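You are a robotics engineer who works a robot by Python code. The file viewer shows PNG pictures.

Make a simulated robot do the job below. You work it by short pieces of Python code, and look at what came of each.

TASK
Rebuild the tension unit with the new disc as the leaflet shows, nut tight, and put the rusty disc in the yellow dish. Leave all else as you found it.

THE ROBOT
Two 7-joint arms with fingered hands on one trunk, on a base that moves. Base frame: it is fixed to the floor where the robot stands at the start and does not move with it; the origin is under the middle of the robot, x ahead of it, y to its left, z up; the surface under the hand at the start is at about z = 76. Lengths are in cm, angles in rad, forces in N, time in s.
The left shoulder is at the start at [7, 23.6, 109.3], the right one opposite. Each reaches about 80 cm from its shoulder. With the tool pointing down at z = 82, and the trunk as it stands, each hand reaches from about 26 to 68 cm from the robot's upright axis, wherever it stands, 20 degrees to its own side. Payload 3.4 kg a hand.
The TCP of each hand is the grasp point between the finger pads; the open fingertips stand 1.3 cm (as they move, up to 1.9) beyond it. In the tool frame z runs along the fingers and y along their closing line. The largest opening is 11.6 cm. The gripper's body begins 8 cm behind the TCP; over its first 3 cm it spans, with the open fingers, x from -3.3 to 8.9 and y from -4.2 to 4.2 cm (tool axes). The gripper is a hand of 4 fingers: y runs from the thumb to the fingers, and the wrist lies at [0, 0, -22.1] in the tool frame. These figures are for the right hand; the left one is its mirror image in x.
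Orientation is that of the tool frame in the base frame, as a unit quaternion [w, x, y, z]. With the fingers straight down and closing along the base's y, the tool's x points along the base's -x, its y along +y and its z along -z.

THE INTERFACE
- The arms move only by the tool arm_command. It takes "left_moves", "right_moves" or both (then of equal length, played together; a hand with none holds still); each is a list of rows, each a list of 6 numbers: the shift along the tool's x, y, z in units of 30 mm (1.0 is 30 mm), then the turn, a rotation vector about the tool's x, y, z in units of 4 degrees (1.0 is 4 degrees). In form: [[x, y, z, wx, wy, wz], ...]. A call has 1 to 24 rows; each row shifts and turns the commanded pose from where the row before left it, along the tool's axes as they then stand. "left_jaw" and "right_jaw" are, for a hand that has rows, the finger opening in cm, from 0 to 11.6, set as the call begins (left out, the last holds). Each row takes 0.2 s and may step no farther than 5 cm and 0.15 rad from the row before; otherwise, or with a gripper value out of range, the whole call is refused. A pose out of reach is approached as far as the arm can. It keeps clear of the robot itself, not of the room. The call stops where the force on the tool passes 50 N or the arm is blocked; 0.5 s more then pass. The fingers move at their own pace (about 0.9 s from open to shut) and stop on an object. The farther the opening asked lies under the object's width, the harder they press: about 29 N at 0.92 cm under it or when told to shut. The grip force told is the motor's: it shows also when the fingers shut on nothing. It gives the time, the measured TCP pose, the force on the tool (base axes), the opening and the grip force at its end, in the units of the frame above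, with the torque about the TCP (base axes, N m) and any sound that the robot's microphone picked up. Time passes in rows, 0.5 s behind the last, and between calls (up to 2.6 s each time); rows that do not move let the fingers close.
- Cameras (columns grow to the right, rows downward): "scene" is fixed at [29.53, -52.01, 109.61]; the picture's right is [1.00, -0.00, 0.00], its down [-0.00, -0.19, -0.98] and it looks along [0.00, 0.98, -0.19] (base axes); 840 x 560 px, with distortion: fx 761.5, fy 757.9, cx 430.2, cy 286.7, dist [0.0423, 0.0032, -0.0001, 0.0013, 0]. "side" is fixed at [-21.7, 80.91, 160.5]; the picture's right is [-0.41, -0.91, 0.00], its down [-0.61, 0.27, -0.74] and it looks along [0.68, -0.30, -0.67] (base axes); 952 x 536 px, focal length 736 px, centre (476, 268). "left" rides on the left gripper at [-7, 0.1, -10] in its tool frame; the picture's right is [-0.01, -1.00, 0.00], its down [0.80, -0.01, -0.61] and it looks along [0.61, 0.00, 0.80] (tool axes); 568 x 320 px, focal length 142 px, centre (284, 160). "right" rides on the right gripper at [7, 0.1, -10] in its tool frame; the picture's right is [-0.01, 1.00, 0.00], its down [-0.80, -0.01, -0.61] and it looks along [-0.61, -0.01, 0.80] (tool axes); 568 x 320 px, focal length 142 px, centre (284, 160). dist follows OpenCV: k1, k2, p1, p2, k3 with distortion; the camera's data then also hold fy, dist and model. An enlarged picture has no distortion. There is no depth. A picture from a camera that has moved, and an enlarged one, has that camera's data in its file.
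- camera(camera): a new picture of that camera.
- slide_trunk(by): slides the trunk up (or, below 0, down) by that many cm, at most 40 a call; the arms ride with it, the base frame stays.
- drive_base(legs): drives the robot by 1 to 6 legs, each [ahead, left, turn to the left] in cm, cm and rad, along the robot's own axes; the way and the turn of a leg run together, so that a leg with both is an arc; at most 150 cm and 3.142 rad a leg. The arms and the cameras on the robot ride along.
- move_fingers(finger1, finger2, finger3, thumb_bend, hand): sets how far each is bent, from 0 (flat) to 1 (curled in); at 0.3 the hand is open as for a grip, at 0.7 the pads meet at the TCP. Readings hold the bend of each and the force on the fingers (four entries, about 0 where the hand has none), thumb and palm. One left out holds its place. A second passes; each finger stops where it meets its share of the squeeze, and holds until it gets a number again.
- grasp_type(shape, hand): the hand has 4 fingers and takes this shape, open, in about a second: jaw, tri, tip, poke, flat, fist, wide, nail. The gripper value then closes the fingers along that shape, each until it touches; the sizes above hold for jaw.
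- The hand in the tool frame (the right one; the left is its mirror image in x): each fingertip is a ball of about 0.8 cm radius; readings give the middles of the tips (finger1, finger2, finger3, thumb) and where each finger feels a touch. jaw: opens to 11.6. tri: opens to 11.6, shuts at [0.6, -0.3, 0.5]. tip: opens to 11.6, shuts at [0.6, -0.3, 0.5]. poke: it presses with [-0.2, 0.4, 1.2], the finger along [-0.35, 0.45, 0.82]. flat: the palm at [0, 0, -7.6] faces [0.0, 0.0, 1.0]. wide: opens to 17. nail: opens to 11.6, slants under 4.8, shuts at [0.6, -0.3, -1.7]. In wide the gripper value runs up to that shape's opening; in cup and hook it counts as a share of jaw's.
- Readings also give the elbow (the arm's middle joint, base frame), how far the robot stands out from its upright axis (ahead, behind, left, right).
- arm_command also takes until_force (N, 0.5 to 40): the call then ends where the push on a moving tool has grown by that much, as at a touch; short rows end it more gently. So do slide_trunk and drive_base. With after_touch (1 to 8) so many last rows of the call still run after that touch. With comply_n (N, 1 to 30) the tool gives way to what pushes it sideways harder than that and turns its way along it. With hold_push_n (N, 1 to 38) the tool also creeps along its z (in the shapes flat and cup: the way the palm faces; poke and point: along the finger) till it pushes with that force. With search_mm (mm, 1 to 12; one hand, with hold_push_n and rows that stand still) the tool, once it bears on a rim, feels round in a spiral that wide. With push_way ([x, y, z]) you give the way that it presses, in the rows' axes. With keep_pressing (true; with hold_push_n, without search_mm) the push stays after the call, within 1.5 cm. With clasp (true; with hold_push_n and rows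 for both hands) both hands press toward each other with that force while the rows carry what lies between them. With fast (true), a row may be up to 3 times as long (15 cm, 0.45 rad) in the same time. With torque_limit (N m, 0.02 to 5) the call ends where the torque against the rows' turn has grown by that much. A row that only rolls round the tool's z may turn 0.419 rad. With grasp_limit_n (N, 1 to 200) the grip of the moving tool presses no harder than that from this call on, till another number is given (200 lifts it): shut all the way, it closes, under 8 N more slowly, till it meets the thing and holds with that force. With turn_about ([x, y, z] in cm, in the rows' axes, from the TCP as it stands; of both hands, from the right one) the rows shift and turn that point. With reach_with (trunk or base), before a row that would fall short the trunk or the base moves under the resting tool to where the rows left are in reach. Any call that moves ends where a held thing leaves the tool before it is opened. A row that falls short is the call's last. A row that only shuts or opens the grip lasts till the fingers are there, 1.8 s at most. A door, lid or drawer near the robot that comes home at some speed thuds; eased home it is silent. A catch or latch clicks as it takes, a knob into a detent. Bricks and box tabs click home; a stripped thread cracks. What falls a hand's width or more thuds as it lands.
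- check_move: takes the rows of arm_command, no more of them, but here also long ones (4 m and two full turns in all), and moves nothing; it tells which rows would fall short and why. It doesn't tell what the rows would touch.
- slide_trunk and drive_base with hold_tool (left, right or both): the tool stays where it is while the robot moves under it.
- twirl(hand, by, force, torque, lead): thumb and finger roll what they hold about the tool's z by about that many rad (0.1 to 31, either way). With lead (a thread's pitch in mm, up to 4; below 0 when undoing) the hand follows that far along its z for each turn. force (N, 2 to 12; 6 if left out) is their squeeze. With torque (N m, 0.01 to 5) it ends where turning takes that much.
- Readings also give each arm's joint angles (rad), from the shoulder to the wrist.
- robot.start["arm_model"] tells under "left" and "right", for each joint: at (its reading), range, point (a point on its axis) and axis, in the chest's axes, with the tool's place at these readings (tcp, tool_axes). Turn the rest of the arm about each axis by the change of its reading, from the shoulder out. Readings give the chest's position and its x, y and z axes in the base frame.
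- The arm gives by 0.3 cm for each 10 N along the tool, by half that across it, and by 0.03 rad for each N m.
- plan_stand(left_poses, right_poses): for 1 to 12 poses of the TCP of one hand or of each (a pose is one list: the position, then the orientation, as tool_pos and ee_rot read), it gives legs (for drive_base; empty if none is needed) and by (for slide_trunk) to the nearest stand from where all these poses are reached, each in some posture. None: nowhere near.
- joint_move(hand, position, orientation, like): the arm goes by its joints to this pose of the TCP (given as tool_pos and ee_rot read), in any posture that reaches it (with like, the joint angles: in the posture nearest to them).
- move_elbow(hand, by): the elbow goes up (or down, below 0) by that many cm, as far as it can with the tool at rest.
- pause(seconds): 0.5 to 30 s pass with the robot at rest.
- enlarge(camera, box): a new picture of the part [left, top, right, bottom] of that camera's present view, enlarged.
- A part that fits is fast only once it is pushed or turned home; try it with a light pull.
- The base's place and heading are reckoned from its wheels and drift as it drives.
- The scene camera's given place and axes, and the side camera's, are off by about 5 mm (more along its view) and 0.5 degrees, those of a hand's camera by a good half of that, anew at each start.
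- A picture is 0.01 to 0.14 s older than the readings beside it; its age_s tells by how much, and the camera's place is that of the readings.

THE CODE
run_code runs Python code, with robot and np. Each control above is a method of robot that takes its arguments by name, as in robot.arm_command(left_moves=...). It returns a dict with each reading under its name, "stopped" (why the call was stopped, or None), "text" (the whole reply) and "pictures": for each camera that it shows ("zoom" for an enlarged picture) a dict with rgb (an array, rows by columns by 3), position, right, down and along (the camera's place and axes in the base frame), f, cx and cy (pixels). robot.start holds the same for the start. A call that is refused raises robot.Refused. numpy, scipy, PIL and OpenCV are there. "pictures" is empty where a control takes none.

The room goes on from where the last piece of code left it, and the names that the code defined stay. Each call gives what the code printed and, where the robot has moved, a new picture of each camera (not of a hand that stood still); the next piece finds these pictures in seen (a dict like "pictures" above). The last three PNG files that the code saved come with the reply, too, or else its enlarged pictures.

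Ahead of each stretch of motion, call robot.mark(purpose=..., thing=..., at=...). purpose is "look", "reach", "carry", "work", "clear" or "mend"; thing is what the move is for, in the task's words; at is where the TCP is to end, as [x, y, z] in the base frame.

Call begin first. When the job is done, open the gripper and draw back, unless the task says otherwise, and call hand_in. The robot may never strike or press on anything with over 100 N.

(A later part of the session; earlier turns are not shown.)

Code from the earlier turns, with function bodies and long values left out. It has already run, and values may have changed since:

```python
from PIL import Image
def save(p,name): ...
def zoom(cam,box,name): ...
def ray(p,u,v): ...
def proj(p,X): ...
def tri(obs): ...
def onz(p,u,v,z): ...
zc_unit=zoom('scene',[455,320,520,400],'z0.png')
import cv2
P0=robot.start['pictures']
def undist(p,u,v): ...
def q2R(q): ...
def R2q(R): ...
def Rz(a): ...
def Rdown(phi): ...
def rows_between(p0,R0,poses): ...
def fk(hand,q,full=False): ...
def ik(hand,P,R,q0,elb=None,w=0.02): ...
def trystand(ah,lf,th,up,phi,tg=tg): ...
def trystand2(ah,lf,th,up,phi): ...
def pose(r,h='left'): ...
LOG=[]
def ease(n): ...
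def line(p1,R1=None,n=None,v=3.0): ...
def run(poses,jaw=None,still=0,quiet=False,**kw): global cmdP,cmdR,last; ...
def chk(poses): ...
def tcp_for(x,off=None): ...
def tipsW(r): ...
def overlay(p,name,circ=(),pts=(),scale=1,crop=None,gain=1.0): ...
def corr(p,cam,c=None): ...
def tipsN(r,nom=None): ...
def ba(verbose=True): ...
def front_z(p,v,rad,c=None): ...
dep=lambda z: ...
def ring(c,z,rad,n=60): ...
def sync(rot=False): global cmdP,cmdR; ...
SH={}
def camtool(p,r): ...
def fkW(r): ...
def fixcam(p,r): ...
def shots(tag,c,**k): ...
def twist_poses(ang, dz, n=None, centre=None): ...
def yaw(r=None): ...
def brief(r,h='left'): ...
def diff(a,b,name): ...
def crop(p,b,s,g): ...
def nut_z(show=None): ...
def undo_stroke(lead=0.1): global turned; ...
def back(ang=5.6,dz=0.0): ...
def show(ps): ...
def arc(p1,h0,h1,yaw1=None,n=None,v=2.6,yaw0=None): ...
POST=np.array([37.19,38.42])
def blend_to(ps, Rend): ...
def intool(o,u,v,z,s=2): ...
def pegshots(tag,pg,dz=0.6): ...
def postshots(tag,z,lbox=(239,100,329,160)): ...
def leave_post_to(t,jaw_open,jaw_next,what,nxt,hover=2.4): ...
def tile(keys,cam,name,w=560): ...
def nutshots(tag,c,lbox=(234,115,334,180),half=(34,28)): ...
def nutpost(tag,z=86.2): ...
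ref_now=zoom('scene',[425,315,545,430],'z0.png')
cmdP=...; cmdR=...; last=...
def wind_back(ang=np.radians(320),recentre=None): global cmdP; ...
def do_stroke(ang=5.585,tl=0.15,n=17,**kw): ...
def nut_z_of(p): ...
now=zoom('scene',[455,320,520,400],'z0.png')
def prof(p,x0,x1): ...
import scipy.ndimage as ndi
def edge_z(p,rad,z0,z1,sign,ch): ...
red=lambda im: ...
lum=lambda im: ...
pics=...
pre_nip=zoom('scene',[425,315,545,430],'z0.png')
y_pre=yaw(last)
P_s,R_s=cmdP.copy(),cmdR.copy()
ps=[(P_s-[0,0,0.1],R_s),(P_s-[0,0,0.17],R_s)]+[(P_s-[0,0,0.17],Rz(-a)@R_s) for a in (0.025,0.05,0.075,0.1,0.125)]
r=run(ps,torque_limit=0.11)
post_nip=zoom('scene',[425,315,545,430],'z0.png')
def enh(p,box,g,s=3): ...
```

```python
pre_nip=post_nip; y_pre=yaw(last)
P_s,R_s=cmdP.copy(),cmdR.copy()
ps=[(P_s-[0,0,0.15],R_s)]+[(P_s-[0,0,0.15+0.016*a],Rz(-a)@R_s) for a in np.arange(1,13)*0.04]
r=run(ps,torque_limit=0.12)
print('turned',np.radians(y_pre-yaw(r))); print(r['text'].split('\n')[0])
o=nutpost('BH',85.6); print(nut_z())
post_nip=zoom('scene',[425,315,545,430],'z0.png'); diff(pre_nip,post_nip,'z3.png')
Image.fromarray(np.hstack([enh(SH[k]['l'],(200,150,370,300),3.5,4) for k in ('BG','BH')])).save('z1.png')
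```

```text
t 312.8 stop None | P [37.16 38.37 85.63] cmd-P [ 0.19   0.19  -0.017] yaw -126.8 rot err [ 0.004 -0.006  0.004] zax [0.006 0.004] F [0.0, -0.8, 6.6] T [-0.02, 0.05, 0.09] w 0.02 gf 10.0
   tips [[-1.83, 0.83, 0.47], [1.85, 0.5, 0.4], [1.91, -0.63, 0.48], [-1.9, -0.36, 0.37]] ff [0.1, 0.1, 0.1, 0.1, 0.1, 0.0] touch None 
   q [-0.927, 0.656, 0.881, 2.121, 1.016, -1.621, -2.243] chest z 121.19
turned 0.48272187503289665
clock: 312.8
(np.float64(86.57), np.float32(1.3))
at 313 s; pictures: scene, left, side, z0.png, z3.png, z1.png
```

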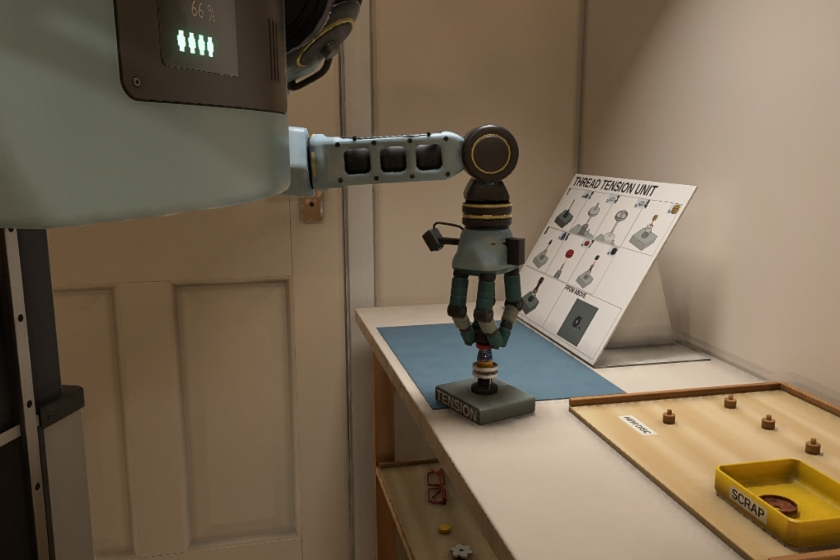

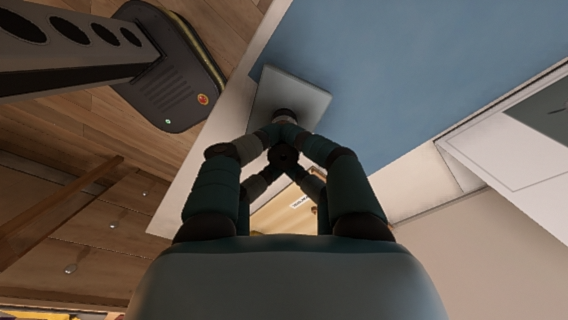

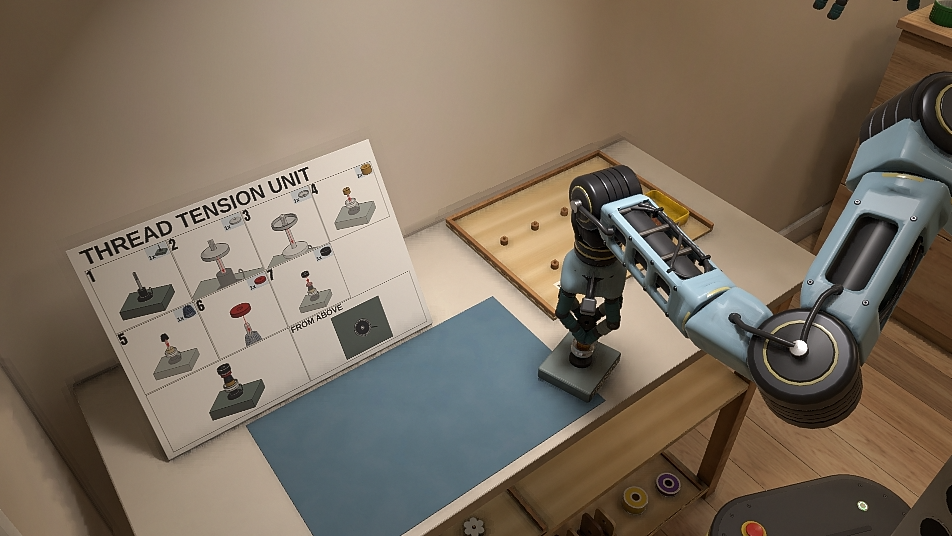

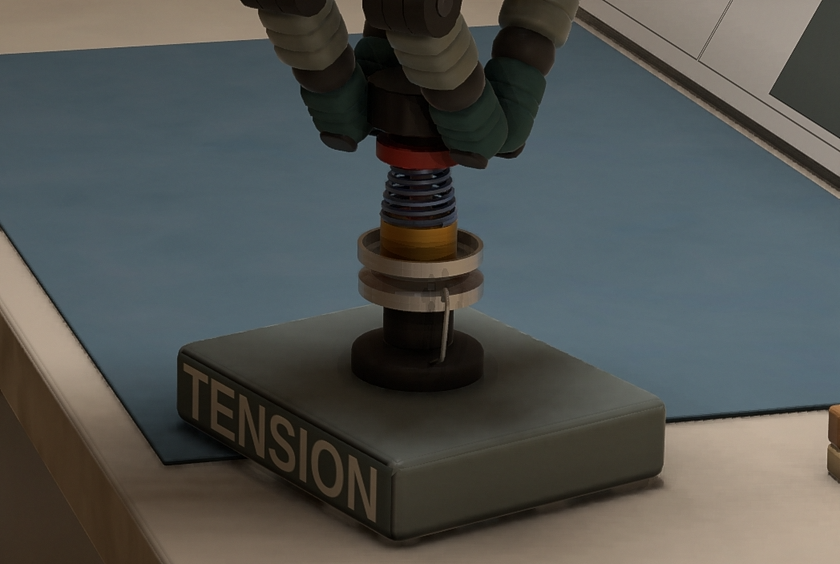

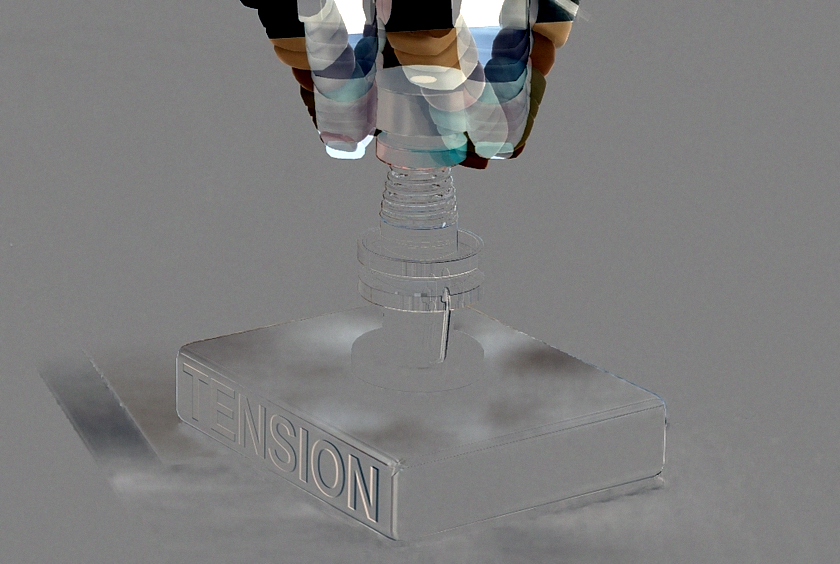

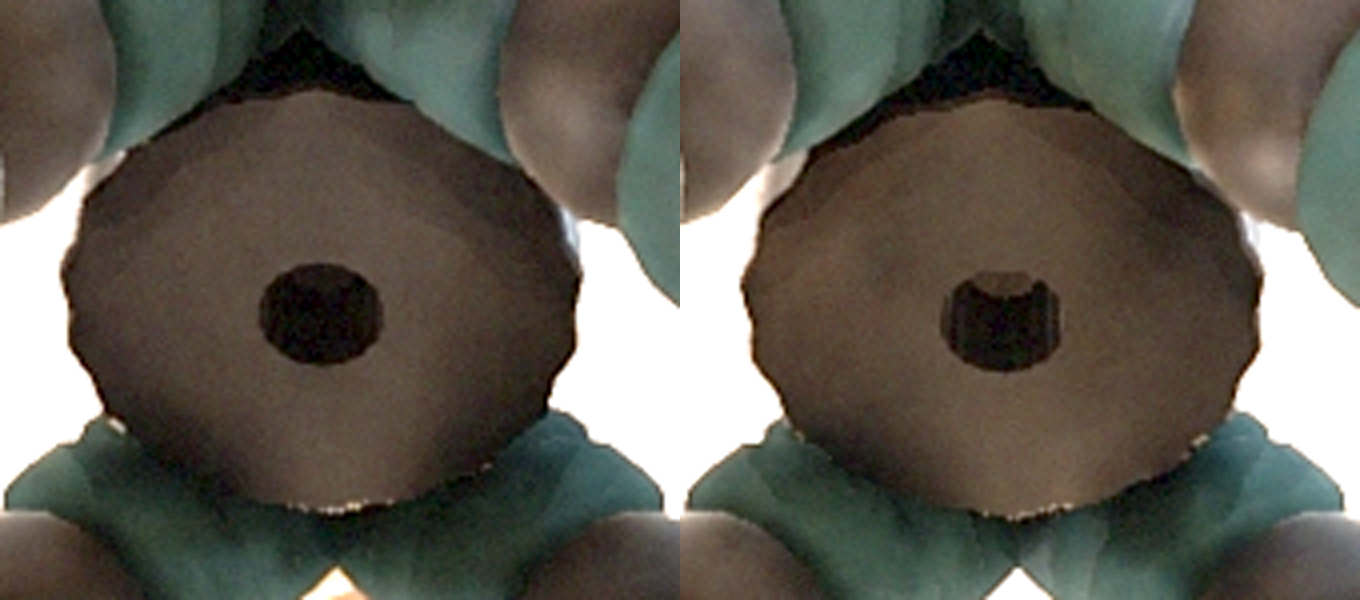

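```python
pre_nip=post_nip; y_pre=yaw(last)
P_s,R_s=cmdP.copy(),cmdR.copy()
ps=[(P_s-[0,0,0.016*a],Rz(-a)@R_s) for a in np.arange(1,14)*0.04]
r=run(ps,jaw=0,grasp_limit_n=15,torque_limit=0.09)
print('turned',np.radians(y_pre-yaw(r)))
o=nutpost('BI',85.6)
post_nip=zoom('scene',[425,315,545,430],'z0.png'); diff(pre_nip,post_nip,'z3.png')
Image.fromarray(np.hstack([enh(SH[k]['l'],(200,150,370,300),3.5,4) for k in ('BH','BI')])).save('z1.png')
```

```text
t 315.8 stop None | P [37.23 38.26 85.51] cmd-P [0.12  0.3   0.094] yaw -156.3 rot err [0.005 0.004 0.009] zax [-0.004  0.005] F [1.3, -1.0, 4.8] T [0.04, 0.01, 0.17] w 0.02 gf 15.1
   tips [[-1.83, 0.83, 0.47], [1.9, 0.46, 0.41], [1.91, -0.63, 0.48], [-1.91, -0.19, 0.32]] ff [0.1, 0.1, 0.1, 0.1, 0.0, 0.0] touch None 
   q [-0.962, 0.684, 0.883, 2.119, 1.038, -1.597, -2.733] chest z 121.19
turned 0.51483069976627
at 316 s; pictures: scene, left, side, z0.png, z3.png, z1.png
```

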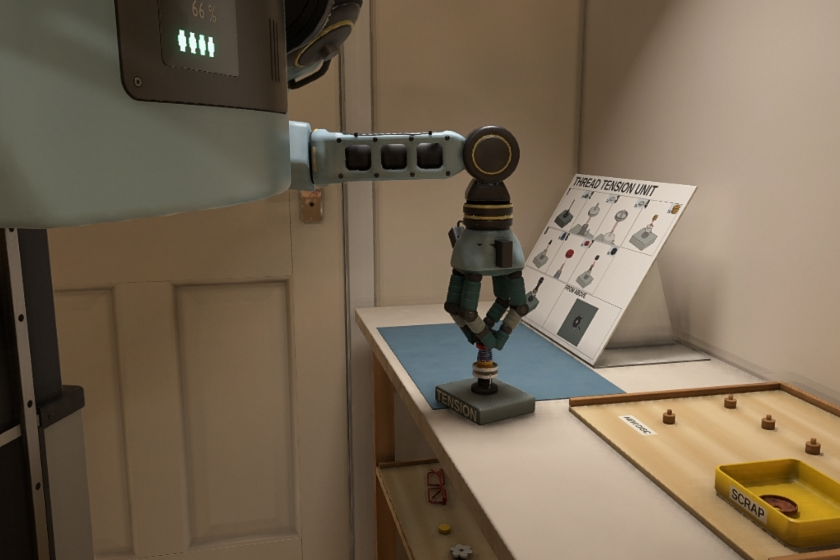

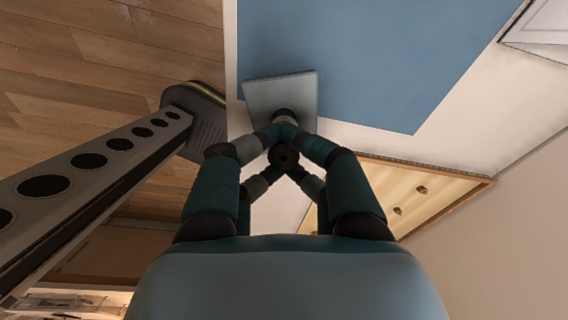

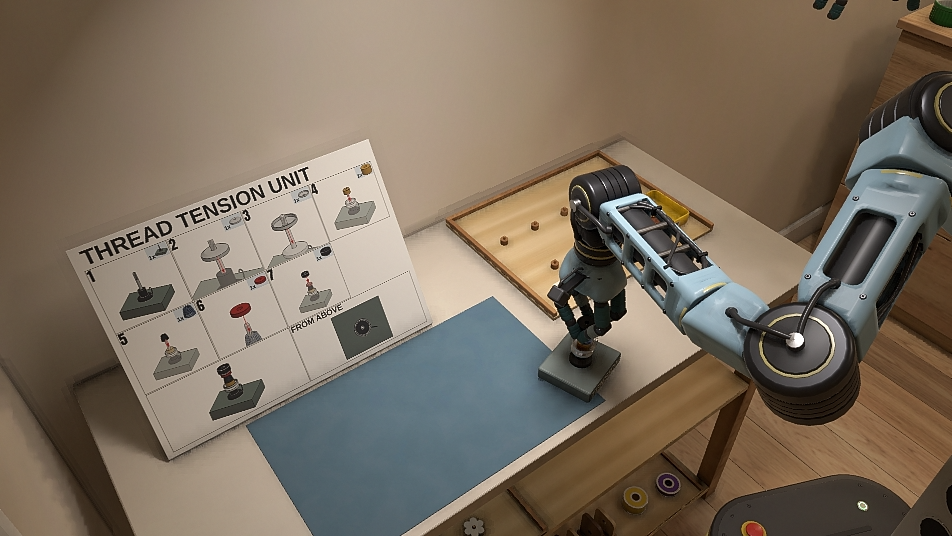

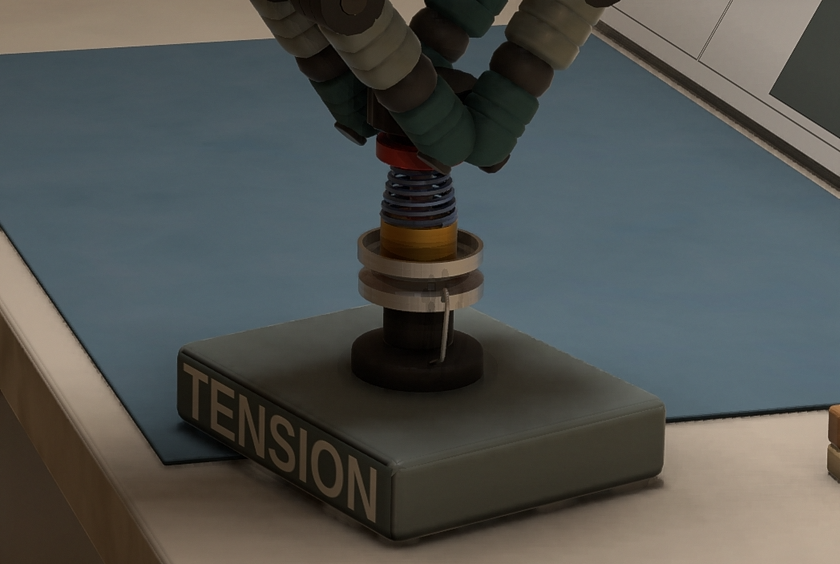

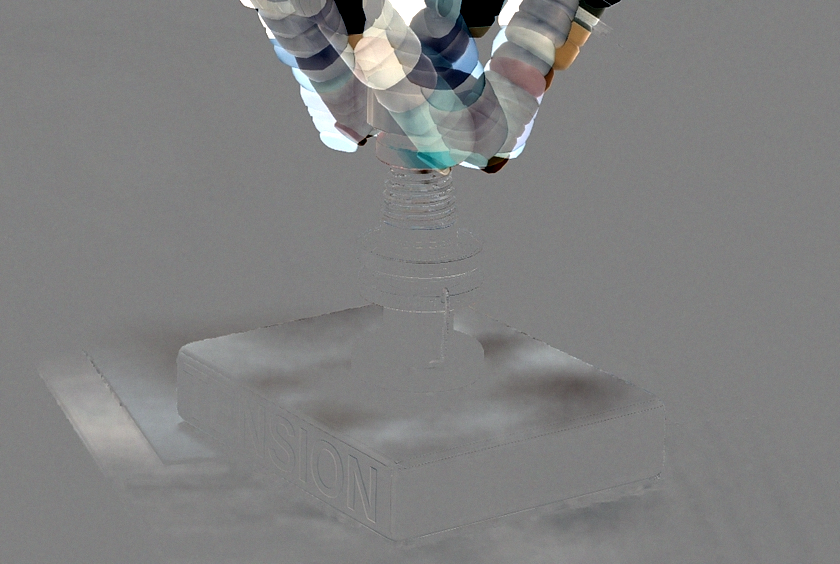

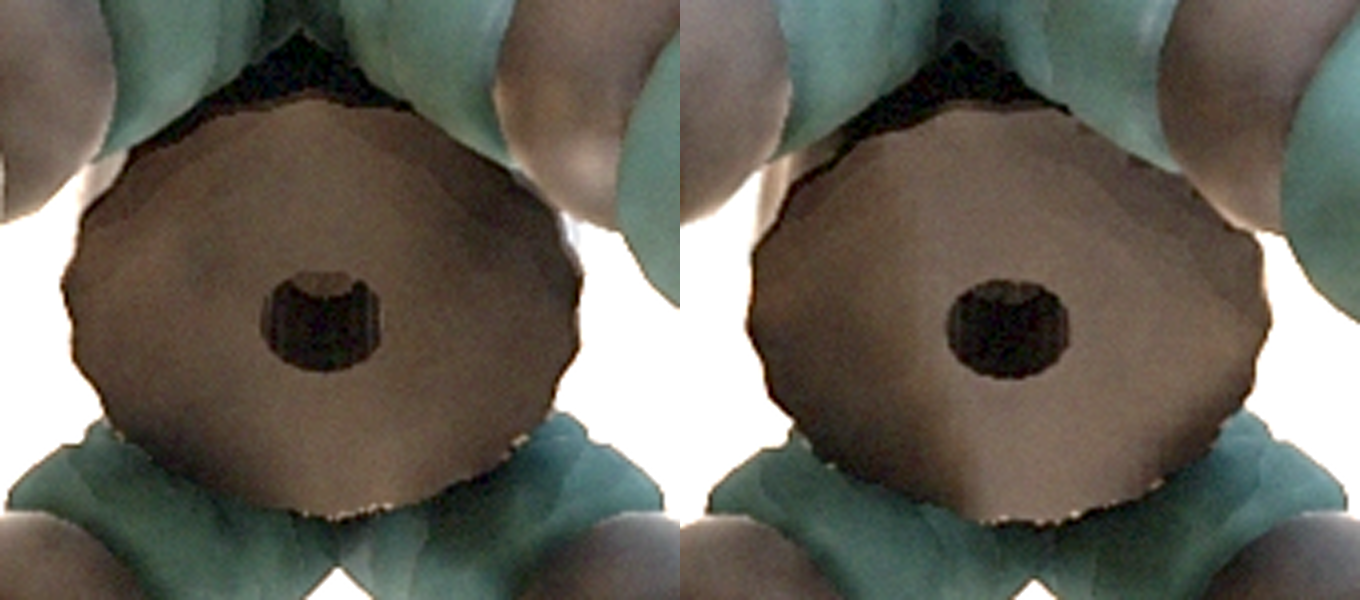

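```python
end=np.array([32.5,30.5,99.0])
robot.mark(purpose="clear",thing="nut",at=[float(v) for v in end])
P_s,R_s=cmdP.copy(),cmdR.copy()
ps=[(P_s+[0,0,0.1],R_s),(P_s+[0,0,0.2],R_s),(P_s+[0,0,0.3],R_s),(P_s+[0,0,1.2],R_s),(P_s+[0,0,2.8],R_s)]
cmdP=P_s+[0,0,2.8]; a=arc(end,7,0,v=2.2); cmdP=P_s
a=[(p,R_s) for p,_ in a][1:]
show(ps+a)
r=run(ps+a,jaw=7.0)
fin=zoom('scene',[455,320,520,400],'z0.png'); print('nut',nut_z(),nut_z_of(fin),'orig',nut_z_of(zc_unit))
A=np.clip(zc_unit['rgb'].astype(float)*1.8,0,255).astype(np.uint8); B=np.clip(fin['rgb'].astype(float)*1.8,0,255).astype(np.uint8)
Image.fromarray(cv2.resize(np.hstack([A[:,270:570],B[:,270:570]]),None,fx=2,fy=2,interpolation=cv2.INTER_CUBIC)).save('z1.png')
zoom('side',[420,130,740,420],'z2.png'); zoom('side',[60,130,440,470],'z3.png')
```

```text
[[37.4, 38.6, 85.7], [37.4, 38.6, 85.8], [37.4, 38.6, 85.9], [37.4, 38.6, 86.8], [37.4, 38.6, 88.4], [37.0, 38.0, 91.4], [36.3, 36.8, 93.8], [35.1, 34.9, 96.0], [33.9, 32.9, 97.6], [33.0, 31.3, 98.6], [32.5, 30.5, 99.0]]
t 319.8 stop None | P [33.57 32.31 97.59] cmd-P [-1.07 -1.81  1.41] yaw -156.6 rot err [ 0.002 -0.001  0.005] zax [0.001 0.002] F [0.7, -0.1, -0.2] T [-0.02, -0.01, -0.03] w 7.1 gf 0.2
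   tips [[-1.88, 4.25, 0.46], [1.92, 4.31, 0.5], [1.89, -4.23, 0.51], [-1.76, -4.27, 0.45]] ff [0.1, 0.0, 0.0, 0.0, 0.0, 0.0] touch None 
   q [-0.974, 0.613, 1.232, 2.513, 1.297, -1.97, -2.545] chest z 121.21
    ['left hand out of reach, approached as far as the arm can: row 10 (row 10: joint 4, 6 at its end (1 is at the shoulder); short by 1.5 cm and 0.0 rad)']
nut (np.float64(85.965), np.float32(8.64)) (np.float64(85.97), 6.75) orig (np.float64(85.98), 5.95)
at 320 s; pictures: scene, left, side, z1.png, z2.png, z3.png
```

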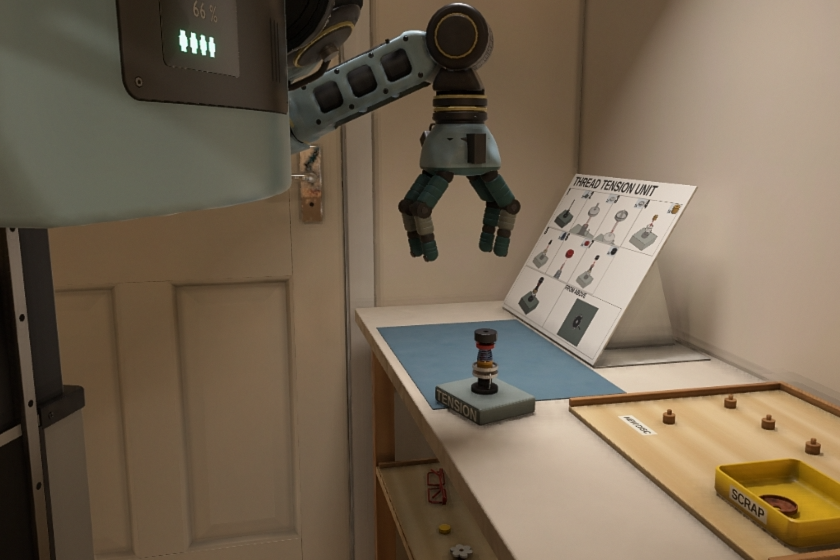

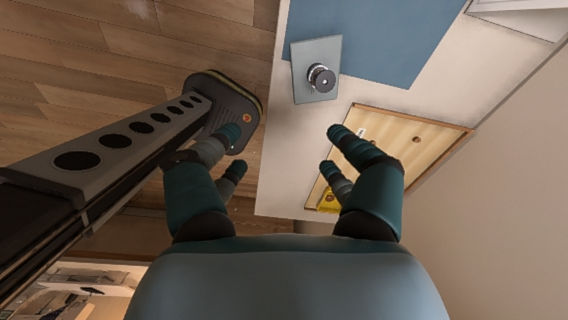

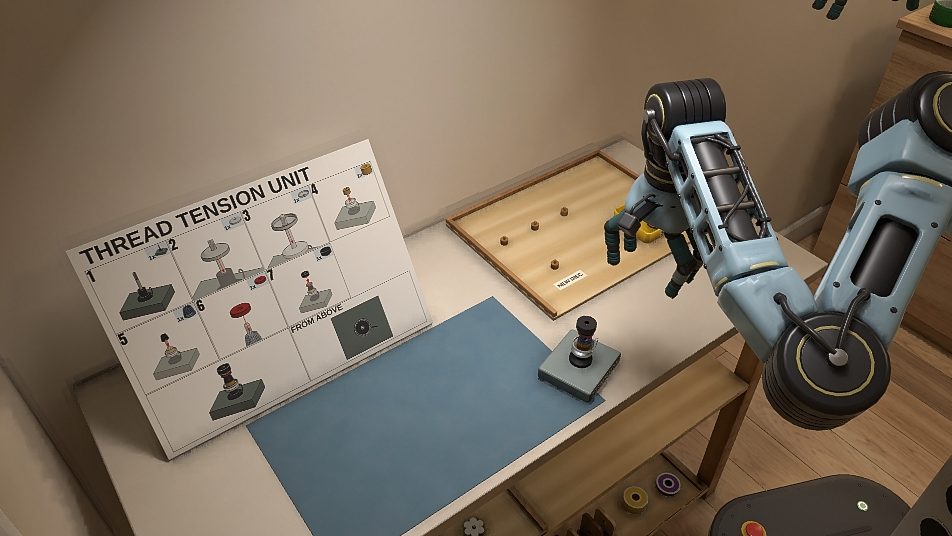

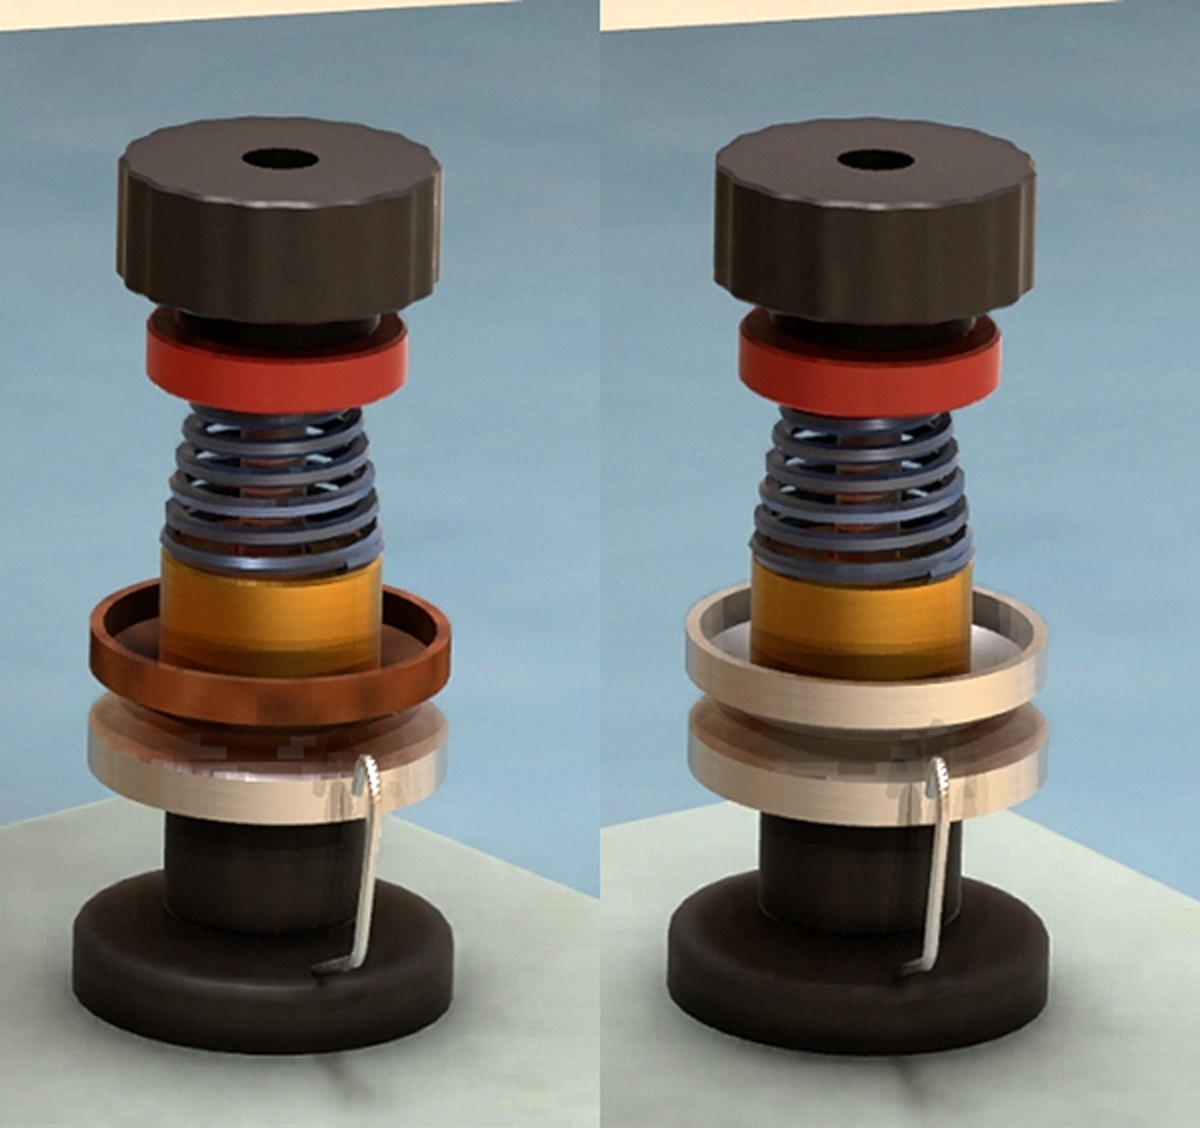

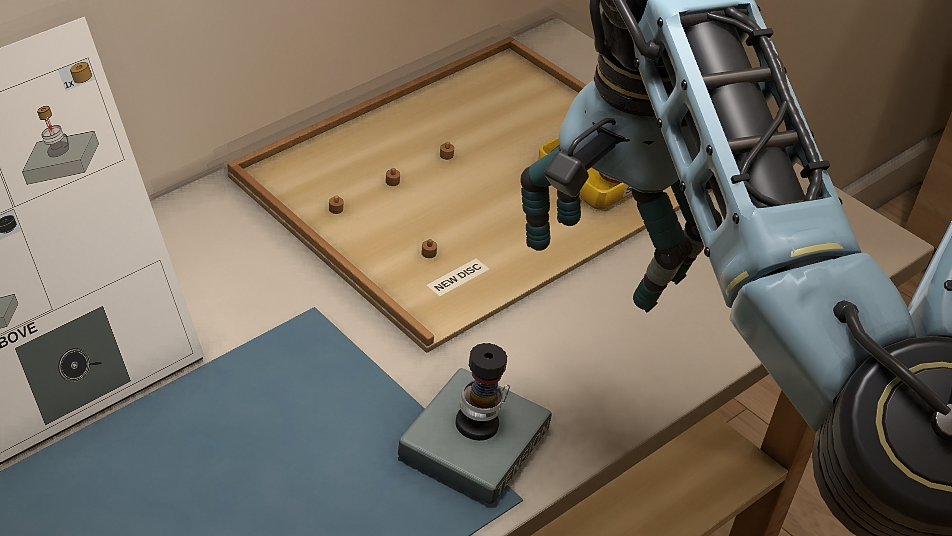

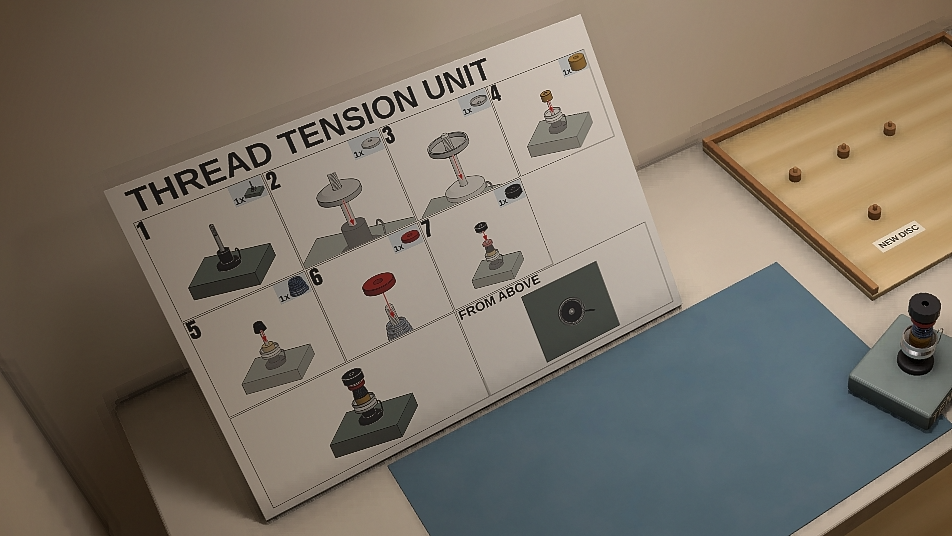

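```python
zoom('scene',[700,440,840,550],'z1.png')
n=robot.camera(camera='scene')['pictures']['scene']; diff(P0['scene'],n,'z2.png')
n=robot.camera(camera='side')['pictures']['side']; diff(P0['side'],n,'z3.png')
print([l for rr in LOG for l in rr['text'].split('\n') if any(w in l.lower() for w in ('sound','heard','thud','crack','click'))])
print(max(np.linalg.norm(rr['left_wrist_force']) for rr in LOG),[(rr['clock'],rr['stopped']) for rr in LOG if rr['stopped']])
```

```text
[]
6.648308055437864 [(86.8, "stopped in row 4 (left hand): the force on the tool changed by as much as was asked; the commanded pose now lies on the row's line, as far along as the tool got"), (140.0, "stopped in row 5 (left hand): the force on the tool changed by as much as was asked; the commanded pose now lies on the row's line, as far along as the tool got"), (170.7, "stopped in row 3 (left hand): the force on the tool changed by as much as was asked; the commanded pose now lies on the row's line, as far along as the tool got")]
at 320 s; pictures: z1.png, z2.png, z3.png
```

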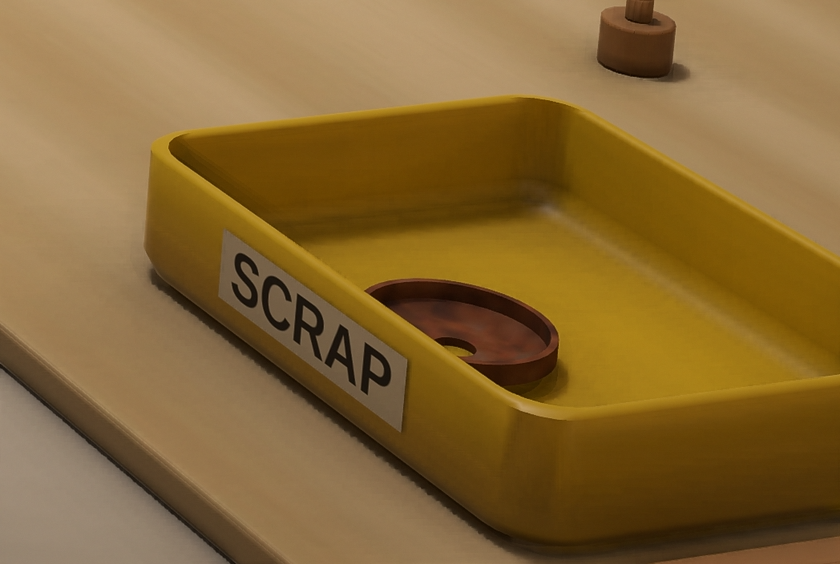

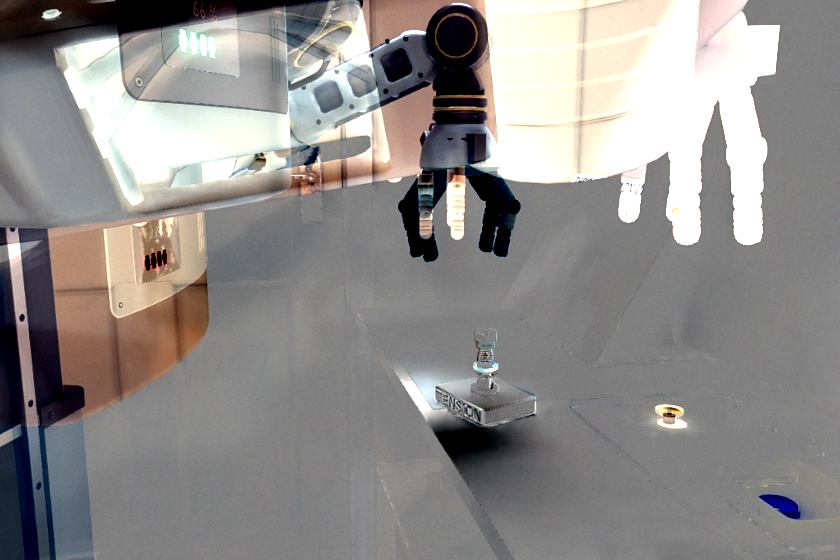

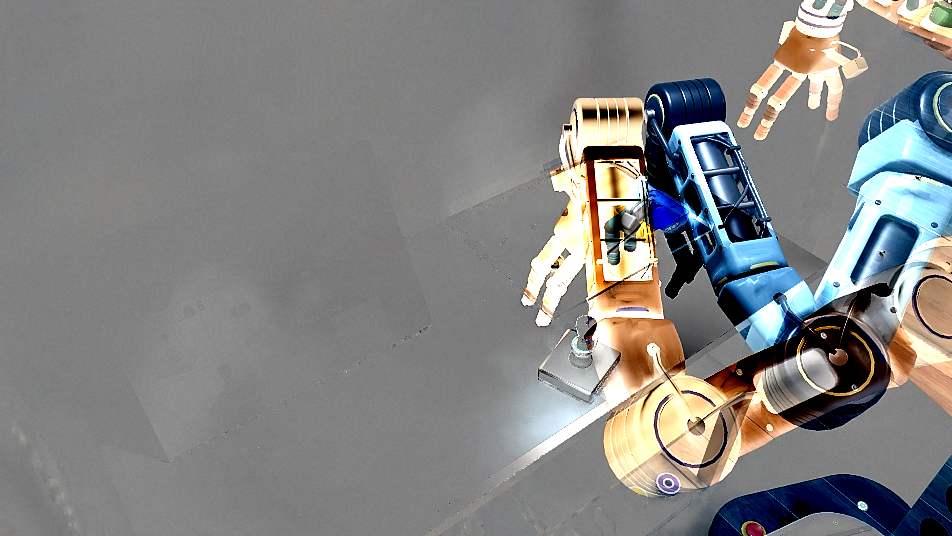

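Request:
hand_in()

```text
Handed in.
```

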